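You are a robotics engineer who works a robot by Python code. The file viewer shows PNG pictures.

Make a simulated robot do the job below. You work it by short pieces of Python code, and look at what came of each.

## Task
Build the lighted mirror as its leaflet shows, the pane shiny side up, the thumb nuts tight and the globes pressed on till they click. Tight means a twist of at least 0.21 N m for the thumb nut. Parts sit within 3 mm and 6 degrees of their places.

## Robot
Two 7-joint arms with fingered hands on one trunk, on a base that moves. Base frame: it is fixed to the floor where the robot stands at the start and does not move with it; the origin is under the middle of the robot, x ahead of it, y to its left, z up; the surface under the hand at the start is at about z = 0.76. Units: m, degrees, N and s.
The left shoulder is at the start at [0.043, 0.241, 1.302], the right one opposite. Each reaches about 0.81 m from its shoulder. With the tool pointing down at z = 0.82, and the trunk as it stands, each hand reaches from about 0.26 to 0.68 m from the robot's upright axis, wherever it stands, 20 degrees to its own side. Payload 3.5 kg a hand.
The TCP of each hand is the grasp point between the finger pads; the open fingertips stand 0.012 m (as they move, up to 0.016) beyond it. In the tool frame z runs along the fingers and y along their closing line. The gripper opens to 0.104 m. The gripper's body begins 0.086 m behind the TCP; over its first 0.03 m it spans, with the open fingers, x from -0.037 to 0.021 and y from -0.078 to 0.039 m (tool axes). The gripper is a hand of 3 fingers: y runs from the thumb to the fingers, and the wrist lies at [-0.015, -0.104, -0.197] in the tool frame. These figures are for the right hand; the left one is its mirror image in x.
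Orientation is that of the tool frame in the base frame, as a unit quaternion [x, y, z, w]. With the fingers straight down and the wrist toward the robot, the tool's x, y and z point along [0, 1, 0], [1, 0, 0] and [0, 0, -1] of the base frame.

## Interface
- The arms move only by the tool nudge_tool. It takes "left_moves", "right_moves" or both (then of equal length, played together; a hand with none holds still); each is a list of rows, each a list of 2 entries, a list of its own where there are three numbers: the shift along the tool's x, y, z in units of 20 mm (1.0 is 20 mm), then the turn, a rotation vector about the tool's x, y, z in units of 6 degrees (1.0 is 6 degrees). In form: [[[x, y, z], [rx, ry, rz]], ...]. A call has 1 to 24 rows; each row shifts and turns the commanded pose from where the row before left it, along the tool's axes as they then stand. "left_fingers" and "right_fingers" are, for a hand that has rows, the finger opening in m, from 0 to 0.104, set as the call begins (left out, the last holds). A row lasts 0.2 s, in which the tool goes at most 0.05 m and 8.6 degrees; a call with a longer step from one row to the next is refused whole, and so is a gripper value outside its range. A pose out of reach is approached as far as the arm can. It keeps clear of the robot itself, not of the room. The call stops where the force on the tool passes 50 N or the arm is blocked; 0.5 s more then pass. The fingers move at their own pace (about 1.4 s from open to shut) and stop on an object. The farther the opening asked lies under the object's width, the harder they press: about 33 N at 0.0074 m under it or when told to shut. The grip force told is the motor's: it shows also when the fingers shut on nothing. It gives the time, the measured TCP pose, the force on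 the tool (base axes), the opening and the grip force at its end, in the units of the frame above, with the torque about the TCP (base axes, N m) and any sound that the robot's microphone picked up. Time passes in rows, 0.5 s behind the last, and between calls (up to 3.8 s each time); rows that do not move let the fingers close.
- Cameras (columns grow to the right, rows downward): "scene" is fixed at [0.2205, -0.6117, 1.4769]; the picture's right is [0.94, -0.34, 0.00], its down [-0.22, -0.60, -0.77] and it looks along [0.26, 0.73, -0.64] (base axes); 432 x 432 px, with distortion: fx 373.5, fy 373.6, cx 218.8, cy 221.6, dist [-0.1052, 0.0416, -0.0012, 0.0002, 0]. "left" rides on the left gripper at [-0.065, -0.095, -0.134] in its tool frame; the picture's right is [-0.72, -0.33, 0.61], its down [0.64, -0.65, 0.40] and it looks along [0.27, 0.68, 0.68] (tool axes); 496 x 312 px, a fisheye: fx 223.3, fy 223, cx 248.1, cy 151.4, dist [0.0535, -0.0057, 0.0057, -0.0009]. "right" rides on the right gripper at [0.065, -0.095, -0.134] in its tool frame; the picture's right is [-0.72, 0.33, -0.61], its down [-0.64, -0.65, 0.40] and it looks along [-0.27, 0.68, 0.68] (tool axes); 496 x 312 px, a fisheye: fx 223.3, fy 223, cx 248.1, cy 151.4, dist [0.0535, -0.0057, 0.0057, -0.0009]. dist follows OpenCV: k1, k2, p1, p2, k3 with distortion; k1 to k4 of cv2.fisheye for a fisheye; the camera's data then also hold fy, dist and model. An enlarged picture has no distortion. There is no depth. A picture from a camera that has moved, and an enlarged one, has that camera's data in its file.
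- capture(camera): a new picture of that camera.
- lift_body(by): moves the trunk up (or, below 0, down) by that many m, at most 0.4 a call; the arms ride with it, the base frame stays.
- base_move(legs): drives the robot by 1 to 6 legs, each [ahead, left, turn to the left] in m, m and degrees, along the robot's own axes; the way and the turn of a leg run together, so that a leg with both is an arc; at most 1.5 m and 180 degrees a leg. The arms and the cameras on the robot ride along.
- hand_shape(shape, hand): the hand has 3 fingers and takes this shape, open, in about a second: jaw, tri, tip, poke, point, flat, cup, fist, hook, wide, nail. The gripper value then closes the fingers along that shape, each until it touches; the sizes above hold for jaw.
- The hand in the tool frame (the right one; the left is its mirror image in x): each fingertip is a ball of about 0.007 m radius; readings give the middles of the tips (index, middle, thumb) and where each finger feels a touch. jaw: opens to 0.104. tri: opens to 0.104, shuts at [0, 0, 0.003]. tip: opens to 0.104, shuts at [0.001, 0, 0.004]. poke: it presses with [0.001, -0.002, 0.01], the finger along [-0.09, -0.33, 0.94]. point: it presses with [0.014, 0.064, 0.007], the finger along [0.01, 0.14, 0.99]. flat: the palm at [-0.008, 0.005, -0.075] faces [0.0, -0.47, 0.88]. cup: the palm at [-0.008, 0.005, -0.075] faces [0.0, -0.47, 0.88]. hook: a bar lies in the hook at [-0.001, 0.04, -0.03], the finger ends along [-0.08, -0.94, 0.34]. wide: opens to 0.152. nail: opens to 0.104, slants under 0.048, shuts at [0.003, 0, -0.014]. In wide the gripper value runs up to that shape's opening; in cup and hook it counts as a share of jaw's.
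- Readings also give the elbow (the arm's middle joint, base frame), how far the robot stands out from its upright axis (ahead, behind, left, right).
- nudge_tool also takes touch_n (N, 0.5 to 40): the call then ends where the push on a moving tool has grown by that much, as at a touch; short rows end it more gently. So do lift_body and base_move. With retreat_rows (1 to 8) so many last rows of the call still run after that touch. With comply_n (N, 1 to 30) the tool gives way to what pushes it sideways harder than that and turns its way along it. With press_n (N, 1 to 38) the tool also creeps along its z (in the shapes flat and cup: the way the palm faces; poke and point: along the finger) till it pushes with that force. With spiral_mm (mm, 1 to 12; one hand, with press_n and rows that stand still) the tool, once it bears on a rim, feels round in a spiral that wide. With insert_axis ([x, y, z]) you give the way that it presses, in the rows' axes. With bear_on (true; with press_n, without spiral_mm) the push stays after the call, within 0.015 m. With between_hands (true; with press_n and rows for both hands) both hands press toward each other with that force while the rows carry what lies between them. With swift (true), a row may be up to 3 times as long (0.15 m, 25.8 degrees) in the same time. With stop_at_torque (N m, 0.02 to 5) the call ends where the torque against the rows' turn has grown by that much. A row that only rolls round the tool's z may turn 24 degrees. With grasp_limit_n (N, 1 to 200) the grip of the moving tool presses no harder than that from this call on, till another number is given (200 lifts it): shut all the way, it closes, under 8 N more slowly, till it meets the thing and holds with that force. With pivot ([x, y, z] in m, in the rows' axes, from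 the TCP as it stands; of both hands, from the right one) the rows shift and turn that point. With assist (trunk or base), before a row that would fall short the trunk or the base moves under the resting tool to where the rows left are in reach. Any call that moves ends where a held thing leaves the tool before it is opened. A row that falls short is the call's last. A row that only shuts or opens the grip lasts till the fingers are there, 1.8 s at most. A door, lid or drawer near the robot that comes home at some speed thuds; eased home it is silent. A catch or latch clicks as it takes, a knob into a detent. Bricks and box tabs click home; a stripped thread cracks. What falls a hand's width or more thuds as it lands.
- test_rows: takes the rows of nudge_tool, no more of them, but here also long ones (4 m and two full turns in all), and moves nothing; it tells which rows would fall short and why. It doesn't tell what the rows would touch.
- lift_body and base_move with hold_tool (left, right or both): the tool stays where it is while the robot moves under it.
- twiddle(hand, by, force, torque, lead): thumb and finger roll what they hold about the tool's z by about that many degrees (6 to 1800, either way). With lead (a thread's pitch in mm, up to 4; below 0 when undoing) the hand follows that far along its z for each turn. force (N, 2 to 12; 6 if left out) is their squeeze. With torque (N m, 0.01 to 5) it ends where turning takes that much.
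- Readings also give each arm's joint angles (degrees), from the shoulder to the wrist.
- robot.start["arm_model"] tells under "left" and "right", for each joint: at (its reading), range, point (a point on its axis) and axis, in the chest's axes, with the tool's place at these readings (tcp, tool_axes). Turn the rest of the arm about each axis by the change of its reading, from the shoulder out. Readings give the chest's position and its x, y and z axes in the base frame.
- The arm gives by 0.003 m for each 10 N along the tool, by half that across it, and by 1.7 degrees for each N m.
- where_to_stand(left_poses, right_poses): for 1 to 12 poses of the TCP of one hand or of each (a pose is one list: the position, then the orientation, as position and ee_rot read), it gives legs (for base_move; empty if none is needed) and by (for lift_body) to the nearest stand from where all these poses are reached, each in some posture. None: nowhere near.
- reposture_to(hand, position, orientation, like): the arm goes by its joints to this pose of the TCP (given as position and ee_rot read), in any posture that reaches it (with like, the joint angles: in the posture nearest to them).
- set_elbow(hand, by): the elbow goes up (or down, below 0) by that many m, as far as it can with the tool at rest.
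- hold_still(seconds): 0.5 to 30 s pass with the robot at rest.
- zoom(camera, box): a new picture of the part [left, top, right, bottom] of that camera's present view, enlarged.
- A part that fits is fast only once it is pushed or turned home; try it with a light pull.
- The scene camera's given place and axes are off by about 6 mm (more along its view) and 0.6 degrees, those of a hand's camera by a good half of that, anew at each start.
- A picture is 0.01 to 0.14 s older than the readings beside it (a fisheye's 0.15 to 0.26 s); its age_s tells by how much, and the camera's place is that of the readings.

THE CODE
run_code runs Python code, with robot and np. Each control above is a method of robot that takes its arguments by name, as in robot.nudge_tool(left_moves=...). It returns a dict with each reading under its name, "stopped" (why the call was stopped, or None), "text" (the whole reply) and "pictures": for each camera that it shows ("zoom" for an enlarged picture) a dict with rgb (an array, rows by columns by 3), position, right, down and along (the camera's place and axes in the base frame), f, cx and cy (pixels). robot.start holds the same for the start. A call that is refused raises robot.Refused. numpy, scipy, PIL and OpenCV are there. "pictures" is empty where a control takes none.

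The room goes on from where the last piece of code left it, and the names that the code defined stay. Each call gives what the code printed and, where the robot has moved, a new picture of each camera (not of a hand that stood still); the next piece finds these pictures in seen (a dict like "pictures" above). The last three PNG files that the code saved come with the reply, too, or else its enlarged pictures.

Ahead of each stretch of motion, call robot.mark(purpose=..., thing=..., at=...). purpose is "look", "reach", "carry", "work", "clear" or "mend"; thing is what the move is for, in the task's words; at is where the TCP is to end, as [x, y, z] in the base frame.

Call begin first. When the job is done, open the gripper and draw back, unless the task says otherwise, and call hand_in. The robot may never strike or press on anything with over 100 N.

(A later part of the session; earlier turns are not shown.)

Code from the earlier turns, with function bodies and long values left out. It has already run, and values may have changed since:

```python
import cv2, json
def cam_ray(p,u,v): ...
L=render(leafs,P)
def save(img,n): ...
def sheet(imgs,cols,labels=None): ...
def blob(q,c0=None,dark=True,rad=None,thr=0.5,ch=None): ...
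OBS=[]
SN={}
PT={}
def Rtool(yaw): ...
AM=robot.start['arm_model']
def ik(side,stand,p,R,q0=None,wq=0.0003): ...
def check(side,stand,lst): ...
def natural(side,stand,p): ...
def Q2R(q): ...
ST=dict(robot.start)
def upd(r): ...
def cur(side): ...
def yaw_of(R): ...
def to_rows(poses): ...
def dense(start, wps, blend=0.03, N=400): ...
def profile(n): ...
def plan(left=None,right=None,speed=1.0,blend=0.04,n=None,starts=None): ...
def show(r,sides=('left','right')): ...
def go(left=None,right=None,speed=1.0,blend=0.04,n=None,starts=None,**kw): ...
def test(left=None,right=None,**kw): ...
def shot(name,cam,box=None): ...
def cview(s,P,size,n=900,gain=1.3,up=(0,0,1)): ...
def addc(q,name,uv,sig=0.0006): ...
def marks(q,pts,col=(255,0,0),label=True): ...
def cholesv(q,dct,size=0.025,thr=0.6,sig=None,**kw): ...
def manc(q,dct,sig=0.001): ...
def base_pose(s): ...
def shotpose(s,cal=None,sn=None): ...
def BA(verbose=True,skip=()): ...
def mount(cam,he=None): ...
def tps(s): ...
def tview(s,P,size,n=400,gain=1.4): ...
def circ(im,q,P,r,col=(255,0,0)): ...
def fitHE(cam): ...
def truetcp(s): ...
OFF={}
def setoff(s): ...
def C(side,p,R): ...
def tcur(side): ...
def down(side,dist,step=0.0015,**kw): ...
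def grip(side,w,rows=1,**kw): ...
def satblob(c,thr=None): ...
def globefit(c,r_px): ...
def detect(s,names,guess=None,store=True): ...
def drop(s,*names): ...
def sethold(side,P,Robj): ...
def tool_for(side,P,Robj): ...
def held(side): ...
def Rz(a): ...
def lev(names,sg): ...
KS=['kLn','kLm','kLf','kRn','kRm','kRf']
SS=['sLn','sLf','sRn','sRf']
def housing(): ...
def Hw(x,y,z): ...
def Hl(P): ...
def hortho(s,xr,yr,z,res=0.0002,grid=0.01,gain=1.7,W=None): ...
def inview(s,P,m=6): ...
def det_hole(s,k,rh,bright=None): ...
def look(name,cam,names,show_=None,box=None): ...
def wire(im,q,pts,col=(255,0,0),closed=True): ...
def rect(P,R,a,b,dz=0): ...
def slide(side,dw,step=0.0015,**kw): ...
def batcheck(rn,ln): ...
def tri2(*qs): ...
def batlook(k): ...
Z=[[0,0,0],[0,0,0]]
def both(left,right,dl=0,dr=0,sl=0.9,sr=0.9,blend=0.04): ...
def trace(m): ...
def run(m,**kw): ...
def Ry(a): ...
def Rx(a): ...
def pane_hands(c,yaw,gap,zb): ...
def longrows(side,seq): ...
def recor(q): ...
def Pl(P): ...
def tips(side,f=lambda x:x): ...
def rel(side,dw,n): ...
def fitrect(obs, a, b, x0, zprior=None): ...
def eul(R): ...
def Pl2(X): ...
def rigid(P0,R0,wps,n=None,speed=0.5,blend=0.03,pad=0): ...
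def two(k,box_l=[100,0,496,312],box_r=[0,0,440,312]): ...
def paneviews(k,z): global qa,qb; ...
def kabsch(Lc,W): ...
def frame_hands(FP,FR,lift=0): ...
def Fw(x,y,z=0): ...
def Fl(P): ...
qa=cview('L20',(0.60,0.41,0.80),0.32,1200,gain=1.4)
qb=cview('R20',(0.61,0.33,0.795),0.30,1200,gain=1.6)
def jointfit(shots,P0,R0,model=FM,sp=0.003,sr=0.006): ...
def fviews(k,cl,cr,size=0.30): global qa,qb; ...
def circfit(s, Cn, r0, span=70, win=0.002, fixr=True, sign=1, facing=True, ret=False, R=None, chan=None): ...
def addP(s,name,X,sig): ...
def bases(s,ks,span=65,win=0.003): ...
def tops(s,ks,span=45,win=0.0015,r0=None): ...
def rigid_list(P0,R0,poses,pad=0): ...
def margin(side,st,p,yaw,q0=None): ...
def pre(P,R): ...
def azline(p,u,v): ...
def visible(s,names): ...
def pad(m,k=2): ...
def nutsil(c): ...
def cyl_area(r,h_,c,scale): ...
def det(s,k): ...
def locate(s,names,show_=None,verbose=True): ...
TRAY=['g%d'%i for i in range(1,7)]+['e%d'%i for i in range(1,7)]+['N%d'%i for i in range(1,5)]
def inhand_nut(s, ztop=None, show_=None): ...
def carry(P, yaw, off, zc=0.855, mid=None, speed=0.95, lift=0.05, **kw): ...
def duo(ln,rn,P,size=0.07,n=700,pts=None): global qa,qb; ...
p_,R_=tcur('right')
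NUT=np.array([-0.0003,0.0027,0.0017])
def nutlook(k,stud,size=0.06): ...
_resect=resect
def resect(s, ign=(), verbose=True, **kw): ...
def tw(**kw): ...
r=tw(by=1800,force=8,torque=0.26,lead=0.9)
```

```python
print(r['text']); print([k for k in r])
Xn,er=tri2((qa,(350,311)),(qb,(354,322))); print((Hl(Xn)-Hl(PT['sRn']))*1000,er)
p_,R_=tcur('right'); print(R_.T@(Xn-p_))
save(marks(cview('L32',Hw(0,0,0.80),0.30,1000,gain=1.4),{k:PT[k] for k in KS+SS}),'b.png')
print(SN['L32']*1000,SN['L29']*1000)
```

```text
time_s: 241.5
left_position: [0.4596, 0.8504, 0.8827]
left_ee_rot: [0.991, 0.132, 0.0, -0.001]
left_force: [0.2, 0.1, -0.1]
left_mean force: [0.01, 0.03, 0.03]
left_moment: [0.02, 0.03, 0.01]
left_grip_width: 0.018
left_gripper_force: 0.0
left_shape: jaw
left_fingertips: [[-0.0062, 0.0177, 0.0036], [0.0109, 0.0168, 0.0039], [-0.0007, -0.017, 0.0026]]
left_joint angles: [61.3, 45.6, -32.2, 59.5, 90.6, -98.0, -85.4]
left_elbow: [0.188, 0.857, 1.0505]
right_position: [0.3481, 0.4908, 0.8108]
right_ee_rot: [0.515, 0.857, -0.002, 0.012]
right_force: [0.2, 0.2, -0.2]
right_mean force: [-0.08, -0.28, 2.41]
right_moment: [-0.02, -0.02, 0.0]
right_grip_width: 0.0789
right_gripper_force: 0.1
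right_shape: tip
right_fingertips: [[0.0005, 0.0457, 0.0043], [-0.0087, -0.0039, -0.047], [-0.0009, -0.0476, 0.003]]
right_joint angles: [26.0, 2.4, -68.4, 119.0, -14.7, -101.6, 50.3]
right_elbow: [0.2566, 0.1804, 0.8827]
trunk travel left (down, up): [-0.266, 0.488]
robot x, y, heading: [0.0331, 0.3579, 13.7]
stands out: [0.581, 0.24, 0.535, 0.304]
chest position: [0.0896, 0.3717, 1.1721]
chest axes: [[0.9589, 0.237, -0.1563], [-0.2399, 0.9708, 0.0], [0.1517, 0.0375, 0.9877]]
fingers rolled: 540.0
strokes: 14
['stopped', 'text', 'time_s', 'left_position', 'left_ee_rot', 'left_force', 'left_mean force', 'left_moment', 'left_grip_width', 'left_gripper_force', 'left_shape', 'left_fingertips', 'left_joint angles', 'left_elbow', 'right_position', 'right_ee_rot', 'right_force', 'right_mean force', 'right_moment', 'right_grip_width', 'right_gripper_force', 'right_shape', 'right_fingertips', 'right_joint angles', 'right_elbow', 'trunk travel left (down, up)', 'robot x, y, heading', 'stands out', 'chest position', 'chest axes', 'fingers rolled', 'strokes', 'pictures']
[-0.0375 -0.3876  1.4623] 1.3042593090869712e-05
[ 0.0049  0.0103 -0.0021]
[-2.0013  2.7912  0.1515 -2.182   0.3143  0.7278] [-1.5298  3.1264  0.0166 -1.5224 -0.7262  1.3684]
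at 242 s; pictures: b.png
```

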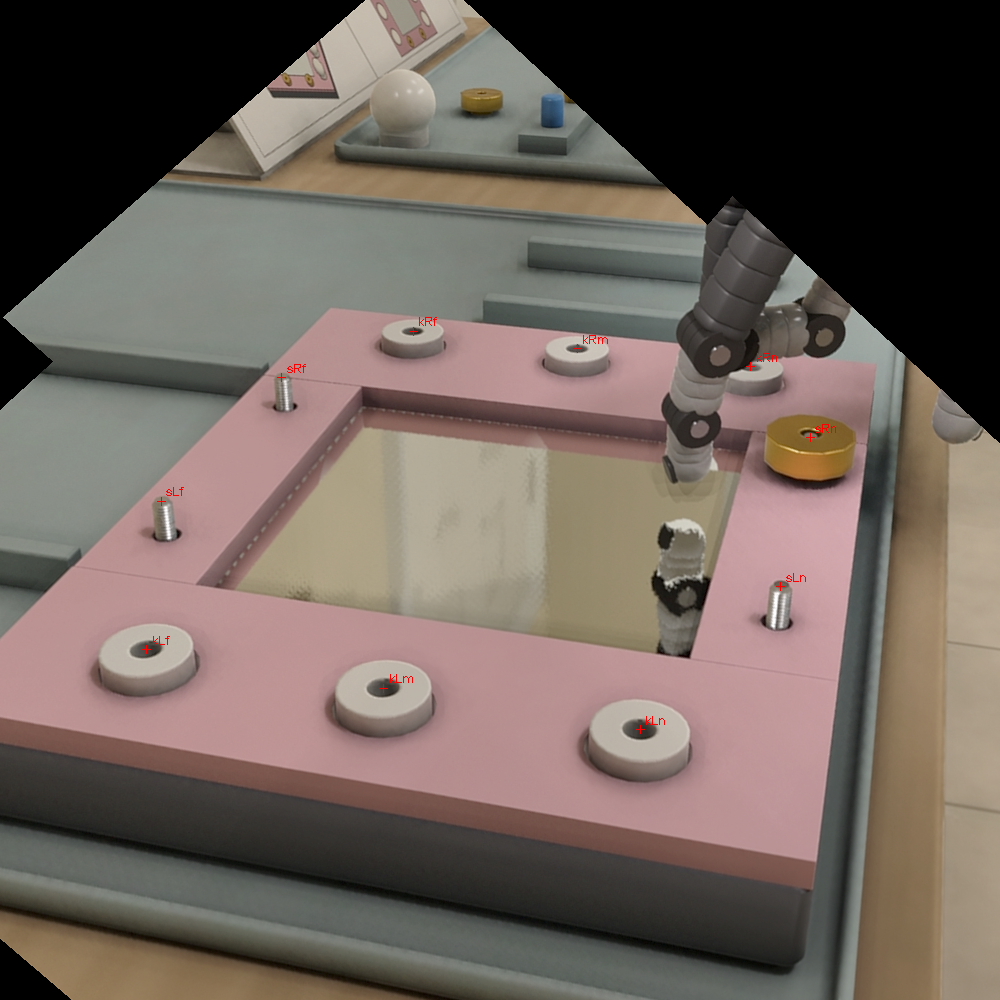

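```python
ims=[cview('L14',PT['n1']-[0,0,0.005],0.045,450,gain=1.6)['rgb'],cview('L13',PT['n3']-[0,0,0.005],0.045,450,gain=1.6)['rgb'],cview('L21',PT['n1']-[0,0,0.005],0.045,450,gain=1.6)['rgb'],cview('L32',PT['sRn']-[0,0,0.005],0.045,450,gain=2.0)['rgb']]
shot('S32','scene',[125,150,200,215]); ims.append(cview('S32',PT['sRn']-[0,0,0.005],0.045,450,gain=2.0)['rgb'])
ims.append(cv2.resize(L[425:490,285:350],(450,450),interpolation=cv2.INTER_CUBIC))
save(sheet(ims,3),'a.png')
print(robot.hold_still.__doc__)
```

```text
None
at 242 s; pictures: a.png
```

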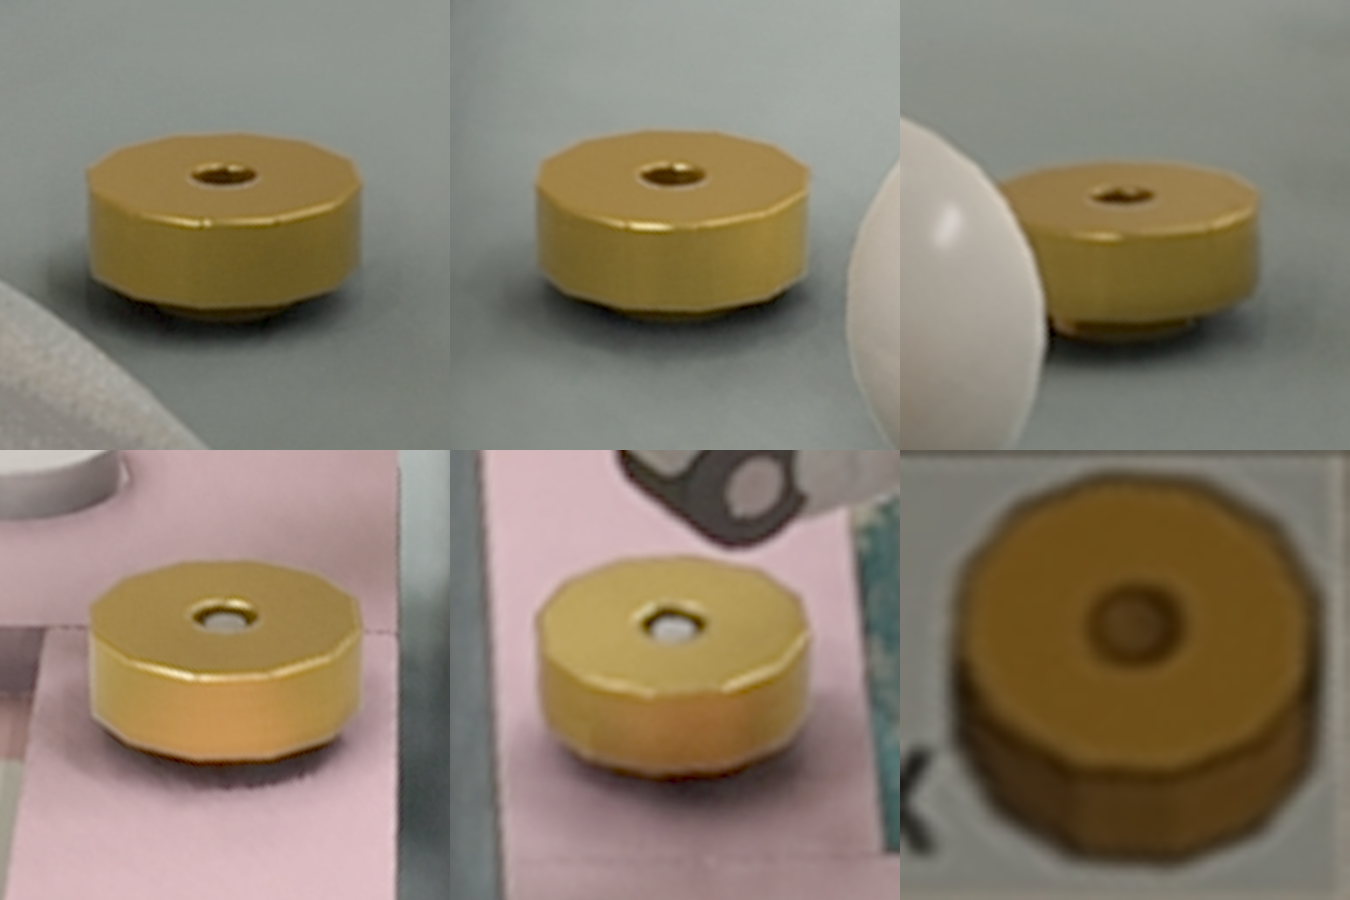

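```python
import inspect
print(cur('right'),tcur('right'),OFF, ST['right_joint angles'], ST["right joints allow a turn about the tool's z of"])
print({k:PT[k] for k in PT if k[0] in 'sk'})
nutlook(33,'sRn',0.06)
print(ST['right_fingertips'])
```

```text
(array([0.3481, 0.4908, 0.8108]), array([[-0.4692,  0.8829,  0.0185],
       [ 0.8828,  0.4694, -0.0158],
       [-0.0226,  0.0089, -0.9997]])) (array([0.3494, 0.4931, 0.8102]), array([[-0.4686,  0.8833,  0.015 ],
       [ 0.8832,  0.4688, -0.015 ],
       [-0.0203,  0.0062, -0.9998]])) {'right': (array([ 0.0013,  0.0023, -0.0006]), array([[ 1.    ,  0.0007,  0.0035],
       [-0.0007,  1.    , -0.0008],
       [-0.0035,  0.0008,  1.    ]])), 'left': (array([0.0011, 0.0017, 0.0008]), array([[ 1.    , -0.0015, -0.0003],
       [ 0.0015,  1.    , -0.0042],
       [ 0.0003,  0.0042,  1.    ]]))} [26.0, 2.4, -68.4, 119.0, -14.7, -101.6, 50.3] [70.0, -200.0]
{'kLn': array([0.3935, 0.6516, 0.8054]), 'kRf': array([0.4999, 0.4284, 0.8054]), 'sLn': array([0.3635, 0.5921, 0.8108]), 'sRn': array([0.3563, 0.5027, 0.8108]), 'kLm': array([0.4552, 0.6466, 0.8054]), 'kRm': array([0.4383, 0.4338, 0.8054]), 'kRn': array([0.3765, 0.4385, 0.8053]), 'sLf': array([0.5376, 0.5779, 0.8108]), 'kLf': array([0.5169, 0.6417, 0.8054]), 'sRf': array([0.5306, 0.4887, 0.8107])}
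L33 cam in tool [-0.0654 -0.0966 -0.1333] [0.2699 0.6834 0.6784] [-0.7189 -0.3257  0.6141]
R33 cam in tool [ 0.0646 -0.0928 -0.1346] [-0.2675  0.6836  0.6791] [-0.7199  0.3267 -0.6124]
R33 resid {'kLn': 0.1, 'kLm': 0.0, 'kLf': 0.0} true-reading mm [ 1.3178  2.3397 -0.6422] deg [ 0.0446  0.1984 -0.0393]
[[0.0005, 0.0457, 0.0043], [-0.0087, -0.0039, -0.047], [-0.0009, -0.0476, 0.003]]
at 242 s; pictures: a.png
```

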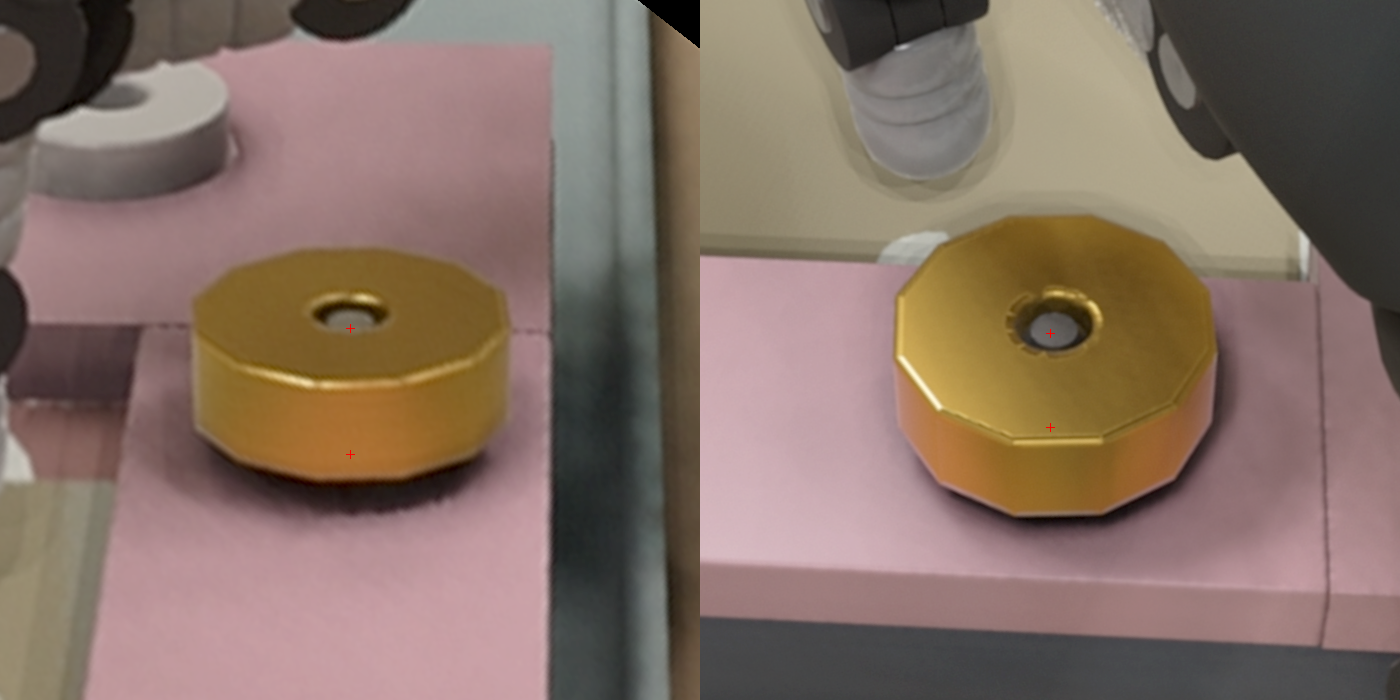

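```python
print(ST.get('fingers rolled'),ST.get('strokes'))
R=Rtool(28); P=PT['sRn'].copy(); pT=P-R@np.array([NUT[0],NUT[1],0]); pT[2]=0.8137
pc,Rc=C('right',pT,R); print(pT,pc)
robot.mark(purpose='reach',thing='thumb nut',at=list(map(float,pc)))
p0,R0=cur('right')
m=pad(plan(right=[((p0[0]+0.001,p0[1]+0.002,pc[2]),R0),(pc,Rc)],n=4,blend=0.002),1)
r=run(m)
print(tcur('right')[0]-pT)
r=grip('right',0.036,1)
nutlook(34,'sRn',0.07)
print(tcur('right')[0]-pT)
```

```text
540.0 14
[0.3537 0.5017 0.8137] [0.3524 0.4994 0.8143]
t 242.6 stopped: None
  right [0.3537 0.5021 0.8128] yaw 28.2 tilt 0.11 F [-1.4, 0.3, -0.2] M [-0.01, 0.0, -0.01] w 0.0788 g 0.0 q [26.6, 1.1, -67.0, 117.7, -13.4, -101.0, 50.0]
  | right joints allow a turn about the tool's z of: [0.0, -250.0]
[ 0.0013  0.0027 -0.0015]
t 244.5 stopped: None
  right [0.3537 0.502  0.8128] yaw 28.2 tilt 0.26 F [0.7, 0.5, -0.8] M [0.0, 0.02, 0.01] w 0.036 g 0.0 q [26.6, 1.2, -67.1, 117.7, -13.4, -100.9, 50.0]
  | left_mean force: [-0.07, 0.05, -0.09]
  | right_mean force: [-0.01, -0.06, -0.23]
  | right joints allow a turn about the tool's z of: [0.0, -250.0]
  tips [[-0.0004, 0.0237, 0.0039], [-0.0087, -0.0039, -0.047], [0.0, -0.0254, 0.0037]]
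L34 cam in tool [-0.0655 -0.0965 -0.1333] [0.2698 0.6834 0.6784] [-0.719  -0.3257  0.614 ]
R34 cam in tool [ 0.064  -0.0951 -0.1364] [-0.2705  0.6832  0.6783] [-0.7203  0.3238 -0.6134]
R34 resid {'kLn': 0.1, 'kLm': 0.0, 'kLf': 0.1, 'kRn': 0.0} true-reading mm [ 0.2194 -0.6086  0.7826] deg [-0.0653  0.1831 -0.1636]
[ 0.0002 -0.0004 -0.0001]
at 245 s; pictures: scene, right, a.png
```

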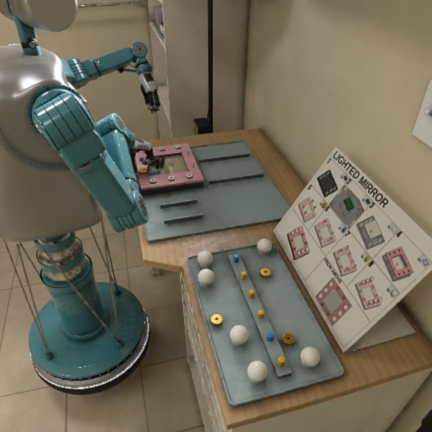

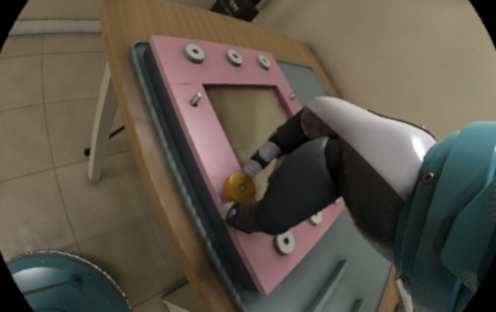

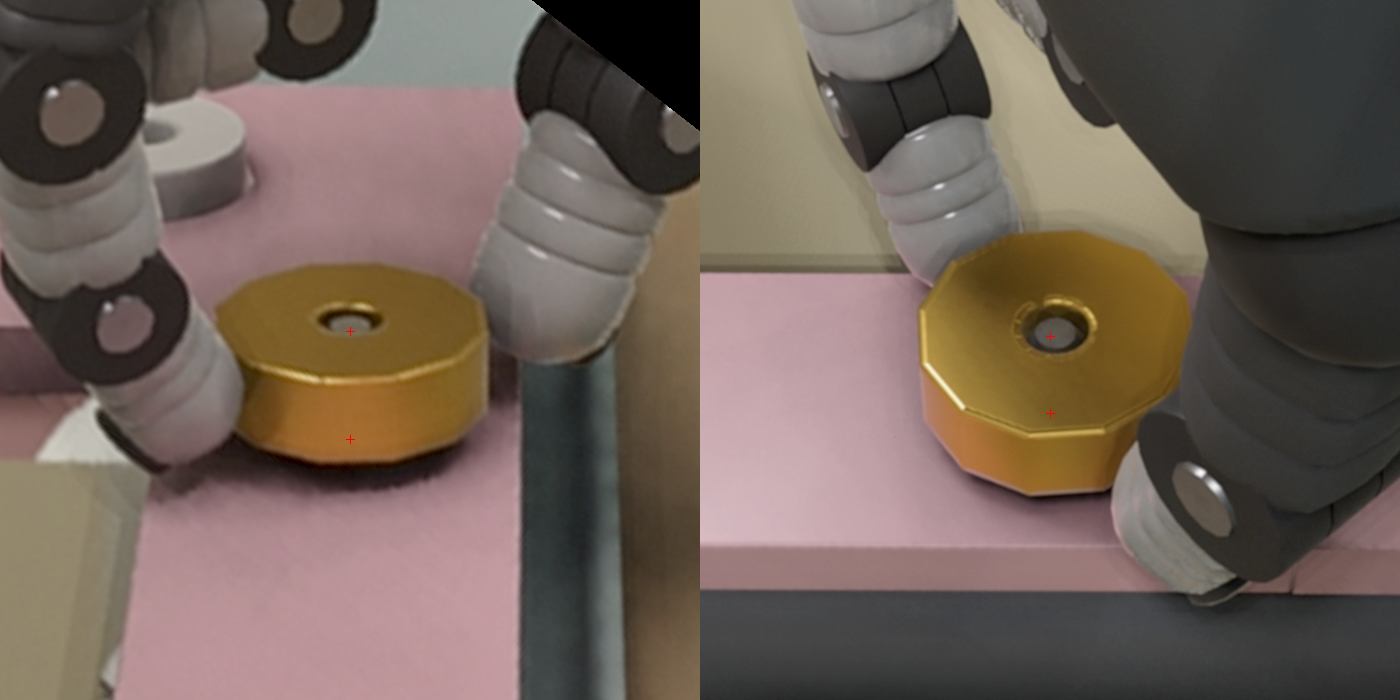

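```python
def turnrows(deg,n,ease=True):
    u=np.diff(profile(n)) if ease else np.ones(n)/n
    return [[[0,0,0],[0,0,float(deg*k/6)]] for k in u]
piv=[float(NUT[0]),float(NUT[1]),0.0]
robot.mark(purpose='work',thing='thumb nut',at=list(map(float,cur('right')[0])))
rows=turnrows(-57,5)
print(robot.test_rows(right_moves=rows)['text'][:400])
r=run({'right_moves':rows+[Z]},pivot=piv)
r=grip('right',0.0,1,grasp_limit_n=22)
print(r['text'])
```

```text
every row is in reach
right fingertips at the last pose, as now bent (base frame): [[0.355, 0.525, 0.809], [0.362, 0.496, 0.86], [0.351, 0.476, 0.81]]
t 246.0 stopped: None
  right [0.3556 0.4996 0.8134] yaw 85.2 tilt 0.36 F [0.3, -0.5, -0.2] M [-0.03, -0.01, -0.01] w 0.0364 g 0.0 q [41.5, 16.3, -64.6, 116.5, 35.9, -74.9, 5.0]
  | right joints allow a turn about the tool's z of: [60.0, -200.0]
t 247.5 stopped: None
  right [0.3553 0.4999 0.8129] yaw 85.0 tilt 0.46 F [0.2, 0.6, 0.1] M [0.04, 0.03, 0.01] w 0.0206 g 21.7 q [41.4, 16.3, -64.6, 116.4, 35.9, -74.8, 5.2]
  | left_mean force: [-0.2, -0.19, 0.05]
  | right_mean force: [-0.17, 0.35, 0.23]
  | right_touch: [[0.0004, 0.0153, 0.0045], -, [0.0002, -0.0106, 0.0016]]
  | right joints allow a turn about the tool's z of: [60.0, -200.0]
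  tips [[-0.0002, 0.0182, 0.004], [-0.009, -0.0031, -0.0517], [0.0001, -0.0154, 0.0019]]
time_s: 247.5
left_position: [0.4596, 0.8504, 0.8826]
left_ee_rot: [0.991, 0.132, 0.0, -0.001]
left_force: [-0.3, -0.2, 0.9]
left_mean force: [-0.2, -0.19, 0.05]
left_moment: [0.0, -0.02, 0.02]
left_grip_width: 0.018
left_gripper_force: 0.0
left_shape: jaw
left_fingertips: [[-0.0062, 0.0177, 0.0036], [0.0109, 0.0168, 0.0039], [-0.0007, -0.017, 0.0026]]
left_joint angles: [61.3, 45.6, -32.2, 59.5, 90.6, -97.9, -85.4]
left_elbow: [0.1865, 0.8543, 1.0534]
right_position: [0.3553, 0.4999, 0.8129]
right_ee_rot: [0.044, 0.999, 0.004, 0.0]
right_force: [0.2, 0.6, 0.1]
right_mean force: [-0.17, 0.35, 0.23]
right_moment: [0.04, 0.03, 0.01]
right_grip_width: 0.0206
right_gripper_force: 21.7
right_shape: tip
right_fingertips: [[-0.0002, 0.0182, 0.004], [-0.009, -0.0031, -0.0517], [0.0001, -0.0154, 0.0019]]
right_touch: [[0.0004, 0.0153, 0.0045], -, [0.0002, -0.0106, 0.0016]]
right_joint angles: [41.4, 16.3, -64.6, 116.4, 35.9, -74.8, 5.2]
right_elbow: [0.3456, 0.1262, 0.925]
right joints allow a turn about the tool's z of: [60.0, -200.0]
trunk travel left (down, up): [-0.266, 0.488]
robot x, y, heading: [0.0331, 0.3579, 13.7]
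stands out: [0.581, 0.24, 0.535, 0.366]
chest position: [0.0896, 0.3718, 1.1723]
chest axes: [[0.9589, 0.237, -0.1561], [-0.2399, 0.9708, -0.0001], [0.1516, 0.0375, 0.9877]]
at 247 s; pictures: scene, right
```

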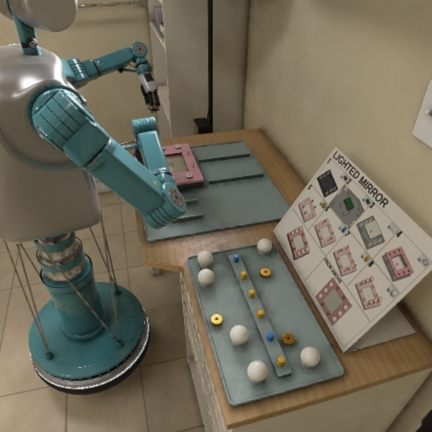

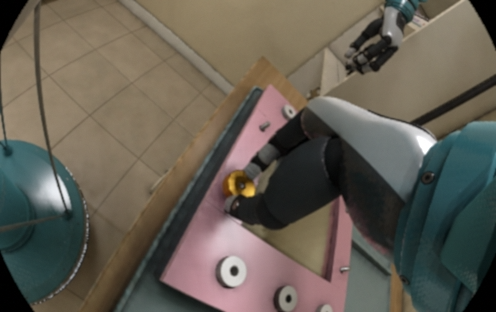

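```python
shot('L35','left',[200,0,360,130]); SN['L35']=SN['L29'].copy(); locate('L35',KS,verbose=False)
r=run({'right_moves':turnrows(40,20,ease=False)},pivot=[0.0,0.0024,0.0],stop_at_torque=0.26)
print(r['text'])
shot('L36','left',[200,0,360,130]); SN['L36']=SN['L35'].copy()
a=cview('L35',PT['sRn'],0.07,700,gain=1.4); b=cview('L36',PT['sRn'],0.07,700,gain=1.4)
save(sheet([a['rgb'],b['rgb']],2),'a.png')
```

```text
L35 cam in tool [-0.0654 -0.0966 -0.1333] [0.2698 0.6835 0.6783] [-0.719  -0.3256  0.614 ]
t 253.9 stopped: None
  right [0.3538 0.4997 0.8117] yaw 45.2 tilt 0.23 F [-0.2, -2.4, -0.5] M [-0.03, 0.04, 0.29] w 0.0193 g 21.7 q [29.6, 7.1, -65.4, 120.5, -0.2, -92.3, 38.3]
  | right_touch: [[0.0002, 0.0147, 0.0047], -, [0.0002, -0.012, 0.003]]
  | right joints allow a turn about the tool's z of: [20.0, -240.0]
time_s: 253.9
left_position: [0.4596, 0.8502, 0.8827]
left_ee_rot: [0.991, 0.132, 0.0, -0.001]
left_force: [0.5, 0.8, 0.3]
left_moment: [0.01, 0.01, 0.02]
left_grip_width: 0.018
left_gripper_force: 0.1
left_shape: jaw
left_fingertips: [[-0.0062, 0.0177, 0.0036], [0.0109, 0.0168, 0.0039], [-0.0007, -0.017, 0.0026]]
left_joint angles: [61.3, 45.6, -32.2, 59.5, 90.6, -97.9, -85.4]
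left_elbow: [0.1865, 0.8543, 1.0534]
right_position: [0.3538, 0.4997, 0.8117]
right_ee_rot: [0.381, 0.925, 0.002, 0.0]
right_force: [-0.2, -2.4, -0.5]
right_moment: [-0.03, 0.04, 0.29]
right_grip_width: 0.0193
right_gripper_force: 21.7
right_shape: tip
right_fingertips: [[0.0009, 0.018, 0.0043], [-0.0087, -0.0028, -0.0587], [-0.001, -0.0173, 0.0031]]
right_touch: [[0.0002, 0.0147, 0.0047], -, [0.0002, -0.012, 0.003]]
right_joint angles: [29.6, 7.1, -65.4, 120.5, -0.2, -92.3, 38.3]
right_elbow: [0.2839, 0.1575, 0.8892]
right joints allow a turn about the tool's z of: [20.0, -240.0]
trunk travel left (down, up): [-0.266, 0.488]
robot x, y, heading: [0.0331, 0.3579, 13.7]
stands out: [0.581, 0.24, 0.534, 0.324]
chest position: [0.0895, 0.3714, 1.1724]
chest axes: [[0.9589, 0.237, -0.156], [-0.2399, 0.9708, 0.0002], [0.1515, 0.0372, 0.9878]]
L36 cam in tool [-0.0656 -0.0965 -0.1334] [0.2698 0.6832 0.6785] [-0.719  -0.3258  0.6139]
at 254 s; pictures: scene, right, a.png
```

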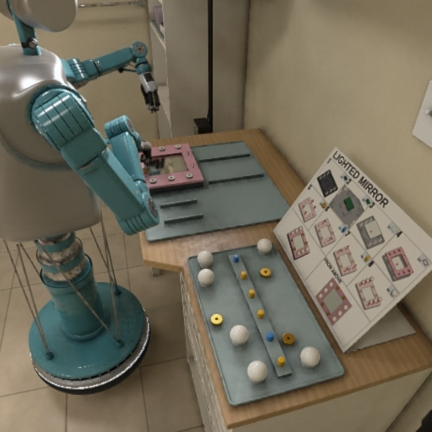

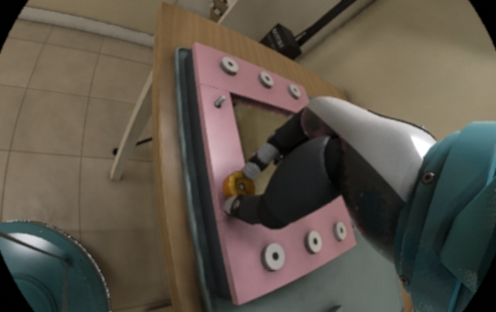

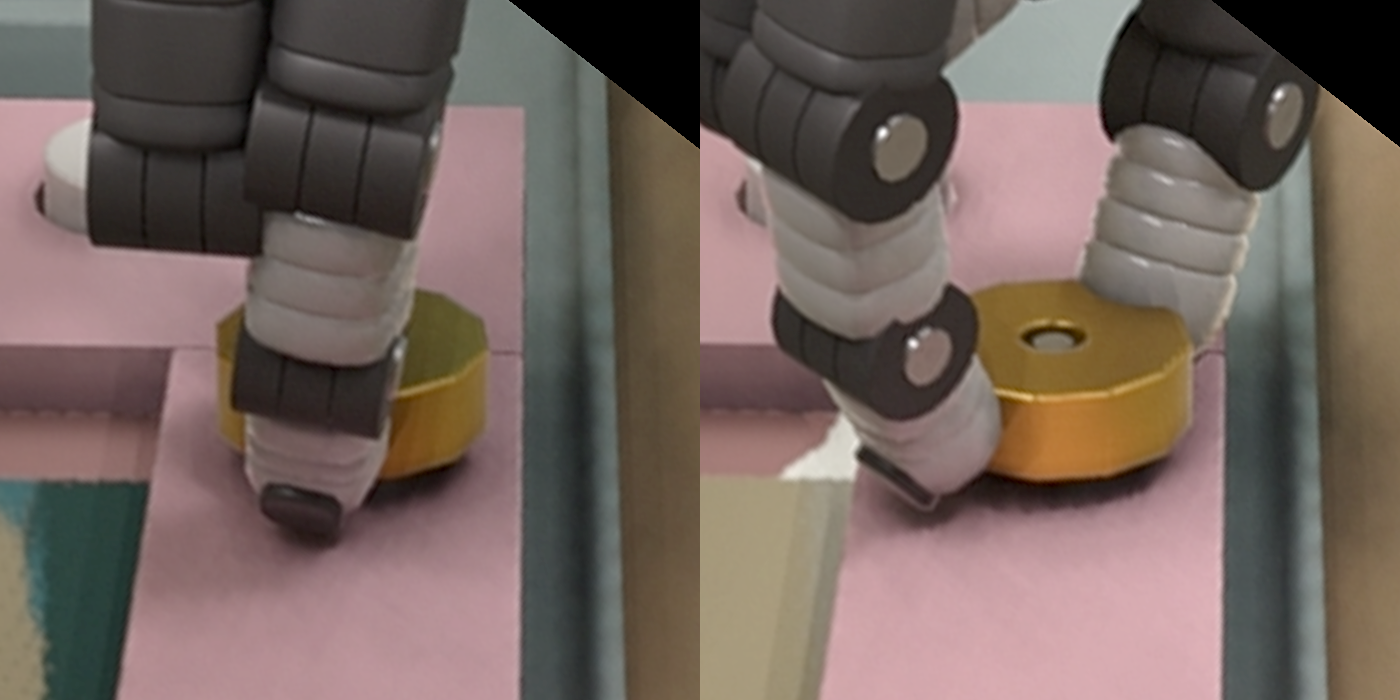

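```python
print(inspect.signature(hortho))
shot('R36','right',[60,0,330,312]); locate('R36',KS)
def topv(s,P,size=0.04,n=600,gain=1.5):
    # orthographic top view on plane z=P[2], x to the right, y up
    xs=np.linspace(-size/2,size/2,n); X,Y=np.meshgrid(xs,-xs); W=np.stack([X+P[0],Y+P[1],0*X+P[2]],-1).reshape(-1,3)
    q=cview(s,np.array(P),size*1.6,1000,gain=gain)
    d=W-q['position']; z=d@q['along']; u=q['f']*(d@q['right'])/z+q['cx']; v=q['f']*(d@q['down'])/z+q['cy']
    return cv2.remap(q['rgb'],u.reshape(n,n).astype('f4'),v.reshape(n,n).astype('f4'),cv2.INTER_LINEAR)
P=PT['sRn']*[1,1,0]+[0,0,0.8123]
save(sheet([topv(s,P,n=400) for s in ['R33','R34','R36','L33','L34','L36']],3,['R33','R34','R36','L33','L34','L36']),'a.png')
```

```text
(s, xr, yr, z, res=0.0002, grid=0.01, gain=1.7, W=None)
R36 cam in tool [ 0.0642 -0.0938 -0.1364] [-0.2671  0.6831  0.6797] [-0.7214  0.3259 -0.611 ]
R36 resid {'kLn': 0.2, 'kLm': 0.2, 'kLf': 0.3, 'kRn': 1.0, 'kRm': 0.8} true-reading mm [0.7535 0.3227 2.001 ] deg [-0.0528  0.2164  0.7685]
at 254 s; pictures: a.png
```

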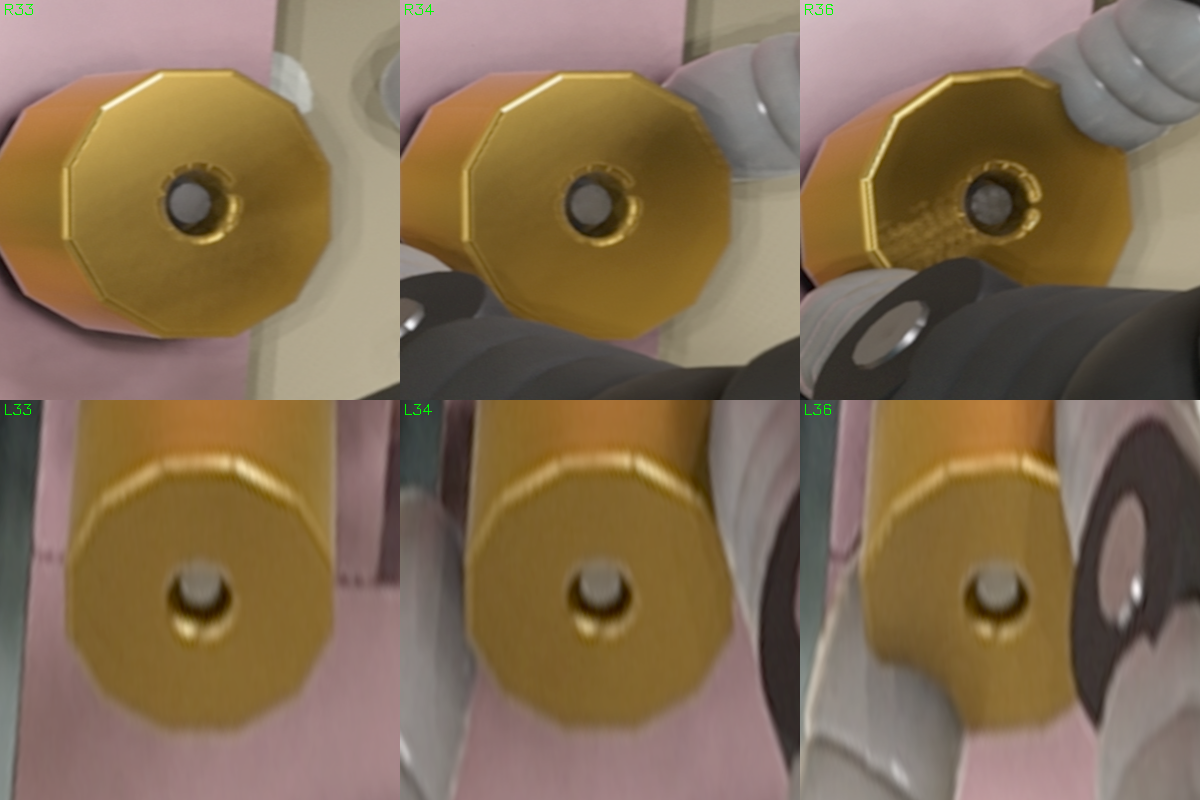

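```python
TRAY.remove('N3')
stand=(0.033,0.358,13.7,0)
print(AM['right']['range'])
for s in ['sRn','sLf','sRf','sLn']:
    print(s,[(y,round(float(margin('right',stand,PT[s]+[0,0,0.003],y)[2])),round(float(margin('right',stand,PT[s]+[0,0,0.003],y)[1])*1000)) for y in range(10,140,15)])
for s in ['n1','n2','n4']:
    print(s,[(y,round(float(margin('right',stand,PT[s],y)[2])),round(float(margin('right',stand,PT[s],y)[1])*1000)) for y in range(-130,110,15)])
```

```text
[[-66.0, 170.0], [-23.0, 147.0], [-147.0, 147.0], [2.0, 144.0], [-164.0, 164.0], [-115.0, 115.0], [-172.0, 172.0]]
sRn [(10, 9, 0), (25, 15, 0), (40, 20, 0), (55, 24, 0), (70, 26, 0), (85, 29, 0), (100, 33, 0), (115, 37, 0), (130, 35, 0)]
sLf [(10, 16, 0), (25, 20, 0), (40, 23, 0), (55, 23, 0), (70, 23, 0), (85, 24, 0), (100, 21, 0), (115, 5, 0), (130, -14, 13)]
sRf [(10, 22, 0), (25, 28, 0), (40, 32, 0), (55, 35, 0), (70, 38, 0), (85, 37, 0), (100, 36, 0), (115, 33, 0), (130, 27, 0)]
sLn [(10, 8, 0), (25, 14, 0), (40, 18, 0), (55, 21, 0), (70, 23, 0), (85, 24, 0), (100, 25, 0), (115, 24, 0), (130, 21, 0)]
n1 [(-130, 15, 0), (-115, 13, 0), (-100, 15, 0), (-85, 12, 0), (-70, 15, 0), (-55, 24, 0), (-40, 33, 0), (-25, 36, 0), (-10, 38, 0), (5, 42, 0), (20, 48, 0), (35, 43, 0), (50, 46, 0), (65, 13, 0), (80, 14, 0), (95, 16, 0)]
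n2 [(-130, 15, 0), (-115, 16, 0), (-100, 20, 0), (-85, 30, 0), (-70, 39, 0), (-55, 46, 0), (-40, 51, 0), (-25, 55, 0), (-10, 51, 0), (5, 42, 0), (20, 30, 0), (35, 13, 0), (50, -14, 6), (65, -14, 21), (80, -14, 33), (95, -14, 42)]
n4 [(-130, 14, 0), (-115, 12, 0), (-100, 9, 0), (-85, 15, 0), (-70, 20, 0), (-55, 19, 0), (-40, 21, 0), (-25, 24, 0), (-10, 28, 0), (5, 34, 0), (20, 40, 0), (35, 35, 0), (50, 21, 0), (65, 25, 0), (80, 20, 0), (95, 19, 0)]
at 254 s; pictures: none, as the robot has not moved
```

```python
def depart(P,yaw,zc=0.86,mid=None,speed=0.95,off=np.zeros(3),lift=0.04):
    R=Rtool(yaw); pT=np.array(P)-R@off; p0,R0=cur('right'); pc,Rc=C('right',pT,R)
    w=[((p0[0],p0[1],max(zc,p0[2]+lift)),R0)]
    if mid is not None: w.append(((mid[0],mid[1],max(zc,pc[2])+0.005),Rtool(mid[2])))
    w+=[(pc,Rc)]
    return pad(plan(right=w,speed=speed,blend=0.035)),pc
OFF['right']=(np.array([0.0008,-0.0003,0.001]),OFF['right'][1]*0+np.eye(3))
nutxy=np.array([NUT[0],NUT[1],0])
m,pc=depart(PT['n1']*[1,1,0]+[0,0,0.845],50,mid=(0.46,0.24,50),off=nutxy)
print(len(m['right_moves']),robot.test_rows(**m)['text'][:300])
robot.mark(purpose='clear',thing='thumb nut',at=list(map(float,cur('right')[0])))
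grip('right',0.041,1)
robot.mark(purpose='reach',thing='thumb nut',at=[float(pc[0]),float(pc[1]),0.778])
r=run(m)
shot('R37','right'); locate('R37',TRAY,'a.png')
shot('L37','left',[200,0,360,130]); SN['L37']=SN['L29'].copy(); locate('L37',KS)
print(tcur('right')[0]+tcur('right')[1]@nutxy-PT['n1'])
```

```text
18 every row is in reach
right fingertips at the last pose, as now bent (base frame): [[0.571, -0.027, 0.843], [0.565, -0.049, 0.906], [0.55, -0.055, 0.844]]
t 255.5 stopped: None
  right [0.3532 0.5008 0.8136] yaw 44.7 tilt 0.34 F [-0.3, 0.4, -0.2] M [0.0, -0.02, 0.02] w 0.0403 g 0.0 q [29.6, 6.9, -65.5, 120.5, -0.6, -92.5, 38.6]
  | left_mean force: [-0.26, 0.02, 0.03]
  | right_mean force: [0.14, -0.62, 0.23]
  | right joints allow a turn about the tool's z of: [20.0, -240.0]
  tips [[0.0002, 0.0272, 0.0041], [-0.0083, -0.0043, -0.0475], [-0.0001, -0.0282, 0.0025]]
t 259.4 stopped: None
  right [ 0.5599 -0.0386  0.8472] yaw 49.8 tilt 0.16 F [0.3, 0.2, 0.1] M [0.02, 0.05, -0.04] w 0.0403 g 0.0 q [-16.6, 73.8, 18.5, 89.5, 104.1, -56.3, -52.2]
  | left_mean force: [0.04, -0.18, 0.03]
  | right_mean force: [-0.22, 0.03, -0.07]
  | right joints allow a turn about the tool's z of: [190.0, -130.0]
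R37 cam in tool [ 0.0621 -0.0951 -0.1356] [-0.2695  0.6824  0.6795] [-0.7193  0.3265 -0.6132]
R37 resid {'g1': 0.8, 'g2': 0.1, 'g3': 0.2, 'e1': 0.5, 'e2': 0.7, 'e3': 0.2, 'N1': 0.8} true-reading mm [ 0.6793 -1.3301 -0.351 ] deg [0.0291 0.0892 0.0407]
L37 cam in tool [-0.0655 -0.0966 -0.1334] [0.2696 0.6834 0.6784] [-0.719  -0.3257  0.6139]
L37 resid {'kLn': 0.1, 'kLm': 0.2, 'kLf': 0.1, 'kRn': 0.5, 'kRm': 0.4, 'kRf': 0.1} true-reading mm [0.9582 1.9614 0.9055] deg [0.2372 0.0283 0.0764]
[-0.003   0.001   0.0681]
at 259 s; pictures: scene, right, a.png
```

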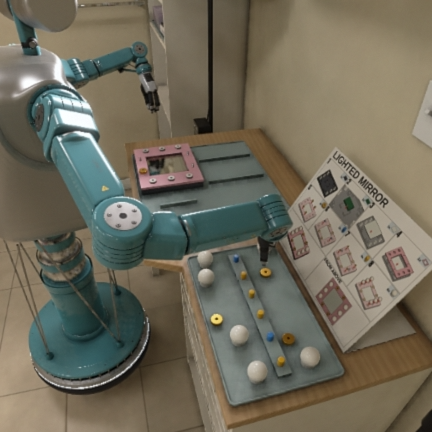

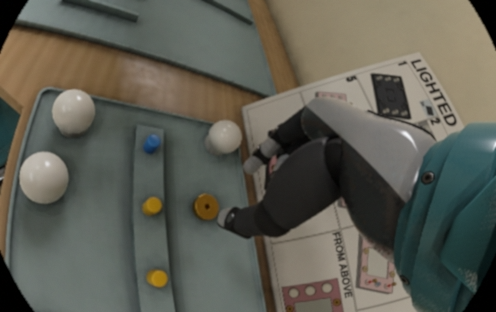

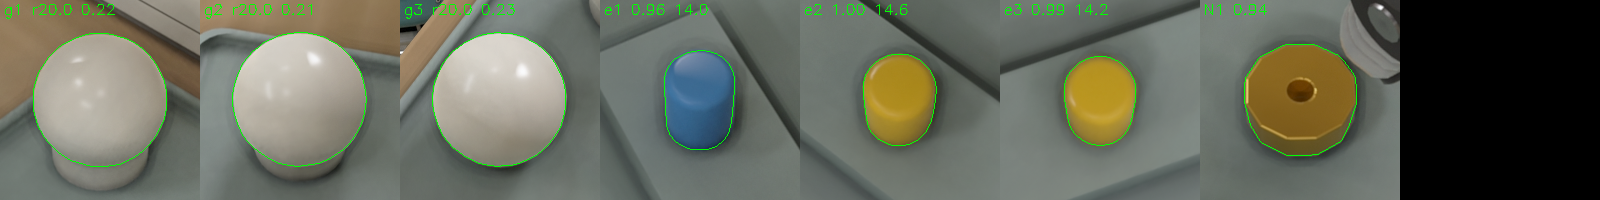

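```python
def nutpos(s,k):
    q=cview(s,PT[k],0.03,300,gain=1.4); uv,h=blob(q,thr=0.6,ch=(0.2,0.8,0))
    dd=cam_ray(q,uv[0],uv[1]); X=q['position']+dd*(0.7783-q['position'][2])/dd[2]
    return X
print(nutpos('R37','n1')-PT['n1'])
def picknut(k,yaw,P=None):
    P=PT[k] if P is None else P
    R=Rtool(yaw); pT=P-R@nutxy; pT[2]=0.7798
    pc,Rc=C('right',pT,R); p0,R0=cur('right')
    m=pad(plan(right=[((pc[0],pc[1],pc[2]+0.025),Rc),(pc,Rc)],speed=0.6,blend=0.015),1)
    r=run(m)
    print('err',tcur('right')[0]-pT)
    return r
r=picknut('n1',50)
shot('R38','right',[60,0,330,312]); locate('R38',TRAY)
X,im=inhand_nut('R38'); print(X); save(im,'a.png')
```

```text
[-0.     -0.     -0.0004]
t 260.6 stopped: None
  right [ 0.5645 -0.0425  0.781 ] yaw 49.9 tilt 0.36 F [-0.3, -0.1, -0.3] M [-0.03, 0.0, -0.03] w 0.0403 g 0.0 q [-3.3, 67.9, 2.0, 81.2, 102.0, -52.8, -59.6]
  | right joints allow a turn about the tool's z of: [20.0, -120.0]
err [ 0.0016 -0.0029  0.0008]
R38 cam in tool [ 0.0636 -0.0949 -0.1361] [-0.2684  0.6844  0.6779] [-0.72    0.325  -0.6131]
R38 resid {'g1': 0.3, 'g2': 0.1, 'e1': 0.5, 'e2': 0.8, 'e3': 0.3, 'N1': 0.4} true-reading mm [0.3938 0.4753 1.5134] deg [ 0.2679 -0.0178  0.0148]
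[0.0015 0.0027 0.0039]
at 261 s; pictures: scene, right, a.png
```

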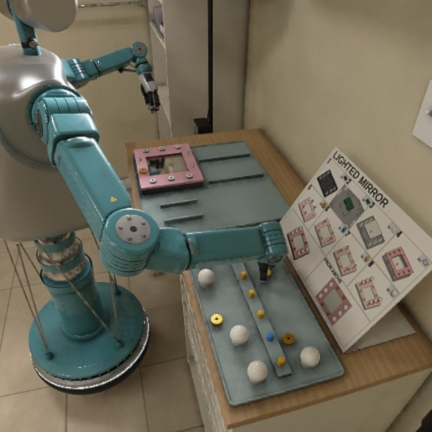

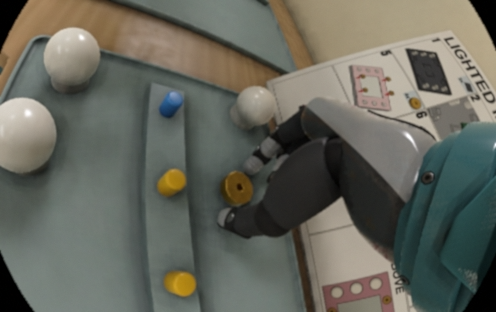

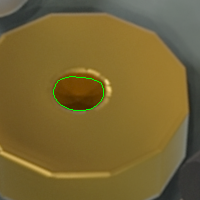

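```python
def settle_pinch(X,lim=10):
    d=[float((X[0]-0.0)/0.02),float((X[1]-NUT[1])/0.02),float(max(0,X[2]-0.002)/0.02)]
    r=run({'right_moves':[[d,[0,0,0]],Z]},press_n=2)
    r=run({'right_moves':[Z]},right_fingers=0.0,grasp_limit_n=lim,press_n=2)
    print(ST['right_fingertips'])
    return r
r=settle_pinch(X)
shot('R39','right',[60,0,330,312]); locate('R39',TRAY)
X,im=inhand_nut('R39'); print(X,tcur('right')[0]); save(tview('R39',(0,0,0.004),0.07,600)['rgb'],'a.png')
```

```text
t 261.4 stopped: None
  right [ 0.5631 -0.0419  0.7781] yaw 49.9 tilt 0.46 F [-0.5, 0.5, 2.5] M [-0.02, 0.0, -0.01] w 0.0403 g 0.0 q [-3.5, 67.6, 2.0, 81.3, 101.8, -52.5, -59.7]
  | right_touch: [[0.0029, 0.0307, 0.0116], -, [0.0039, -0.0327, 0.012]]
  | right joints allow a turn about the tool's z of: [20.0, -120.0]
t 262.1 stopped: None
  right [ 0.5639 -0.0414  0.7776] yaw 49.9 tilt 0.47 F [1.1, 0.5, 2.7] M [0.04, -0.09, -0.01] w 0.0271 g 0.0 q [-3.5, 67.6, 2.0, 81.3, 101.9, -52.5, -59.8]
  | right_touch: [[0.0026, 0.0241, 0.013], -, -]
  | right joints allow a turn about the tool's z of: [20.0, -120.0]
[[0.0003, 0.0226, 0.0051], [-0.009, -0.0038, -0.0467], [0.0006, -0.0223, 0.0036]]
R39 cam in tool [ 0.0634 -0.0945 -0.138 ] [-0.2693  0.6838  0.6781] [-0.7203  0.3243 -0.6131]
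R39 resid {'g1': 0.5, 'g2': 0.1, 'e1': 0.4, 'e2': 0.6, 'e3': 0.4} true-reading mm [0.2668 0.5078 1.5999] deg [0.1679 0.0073 0.0164]
[0.0008 0.0016 0.0006] [ 0.5642 -0.0409  0.7792]
at 262 s; pictures: scene, right, a.png
```

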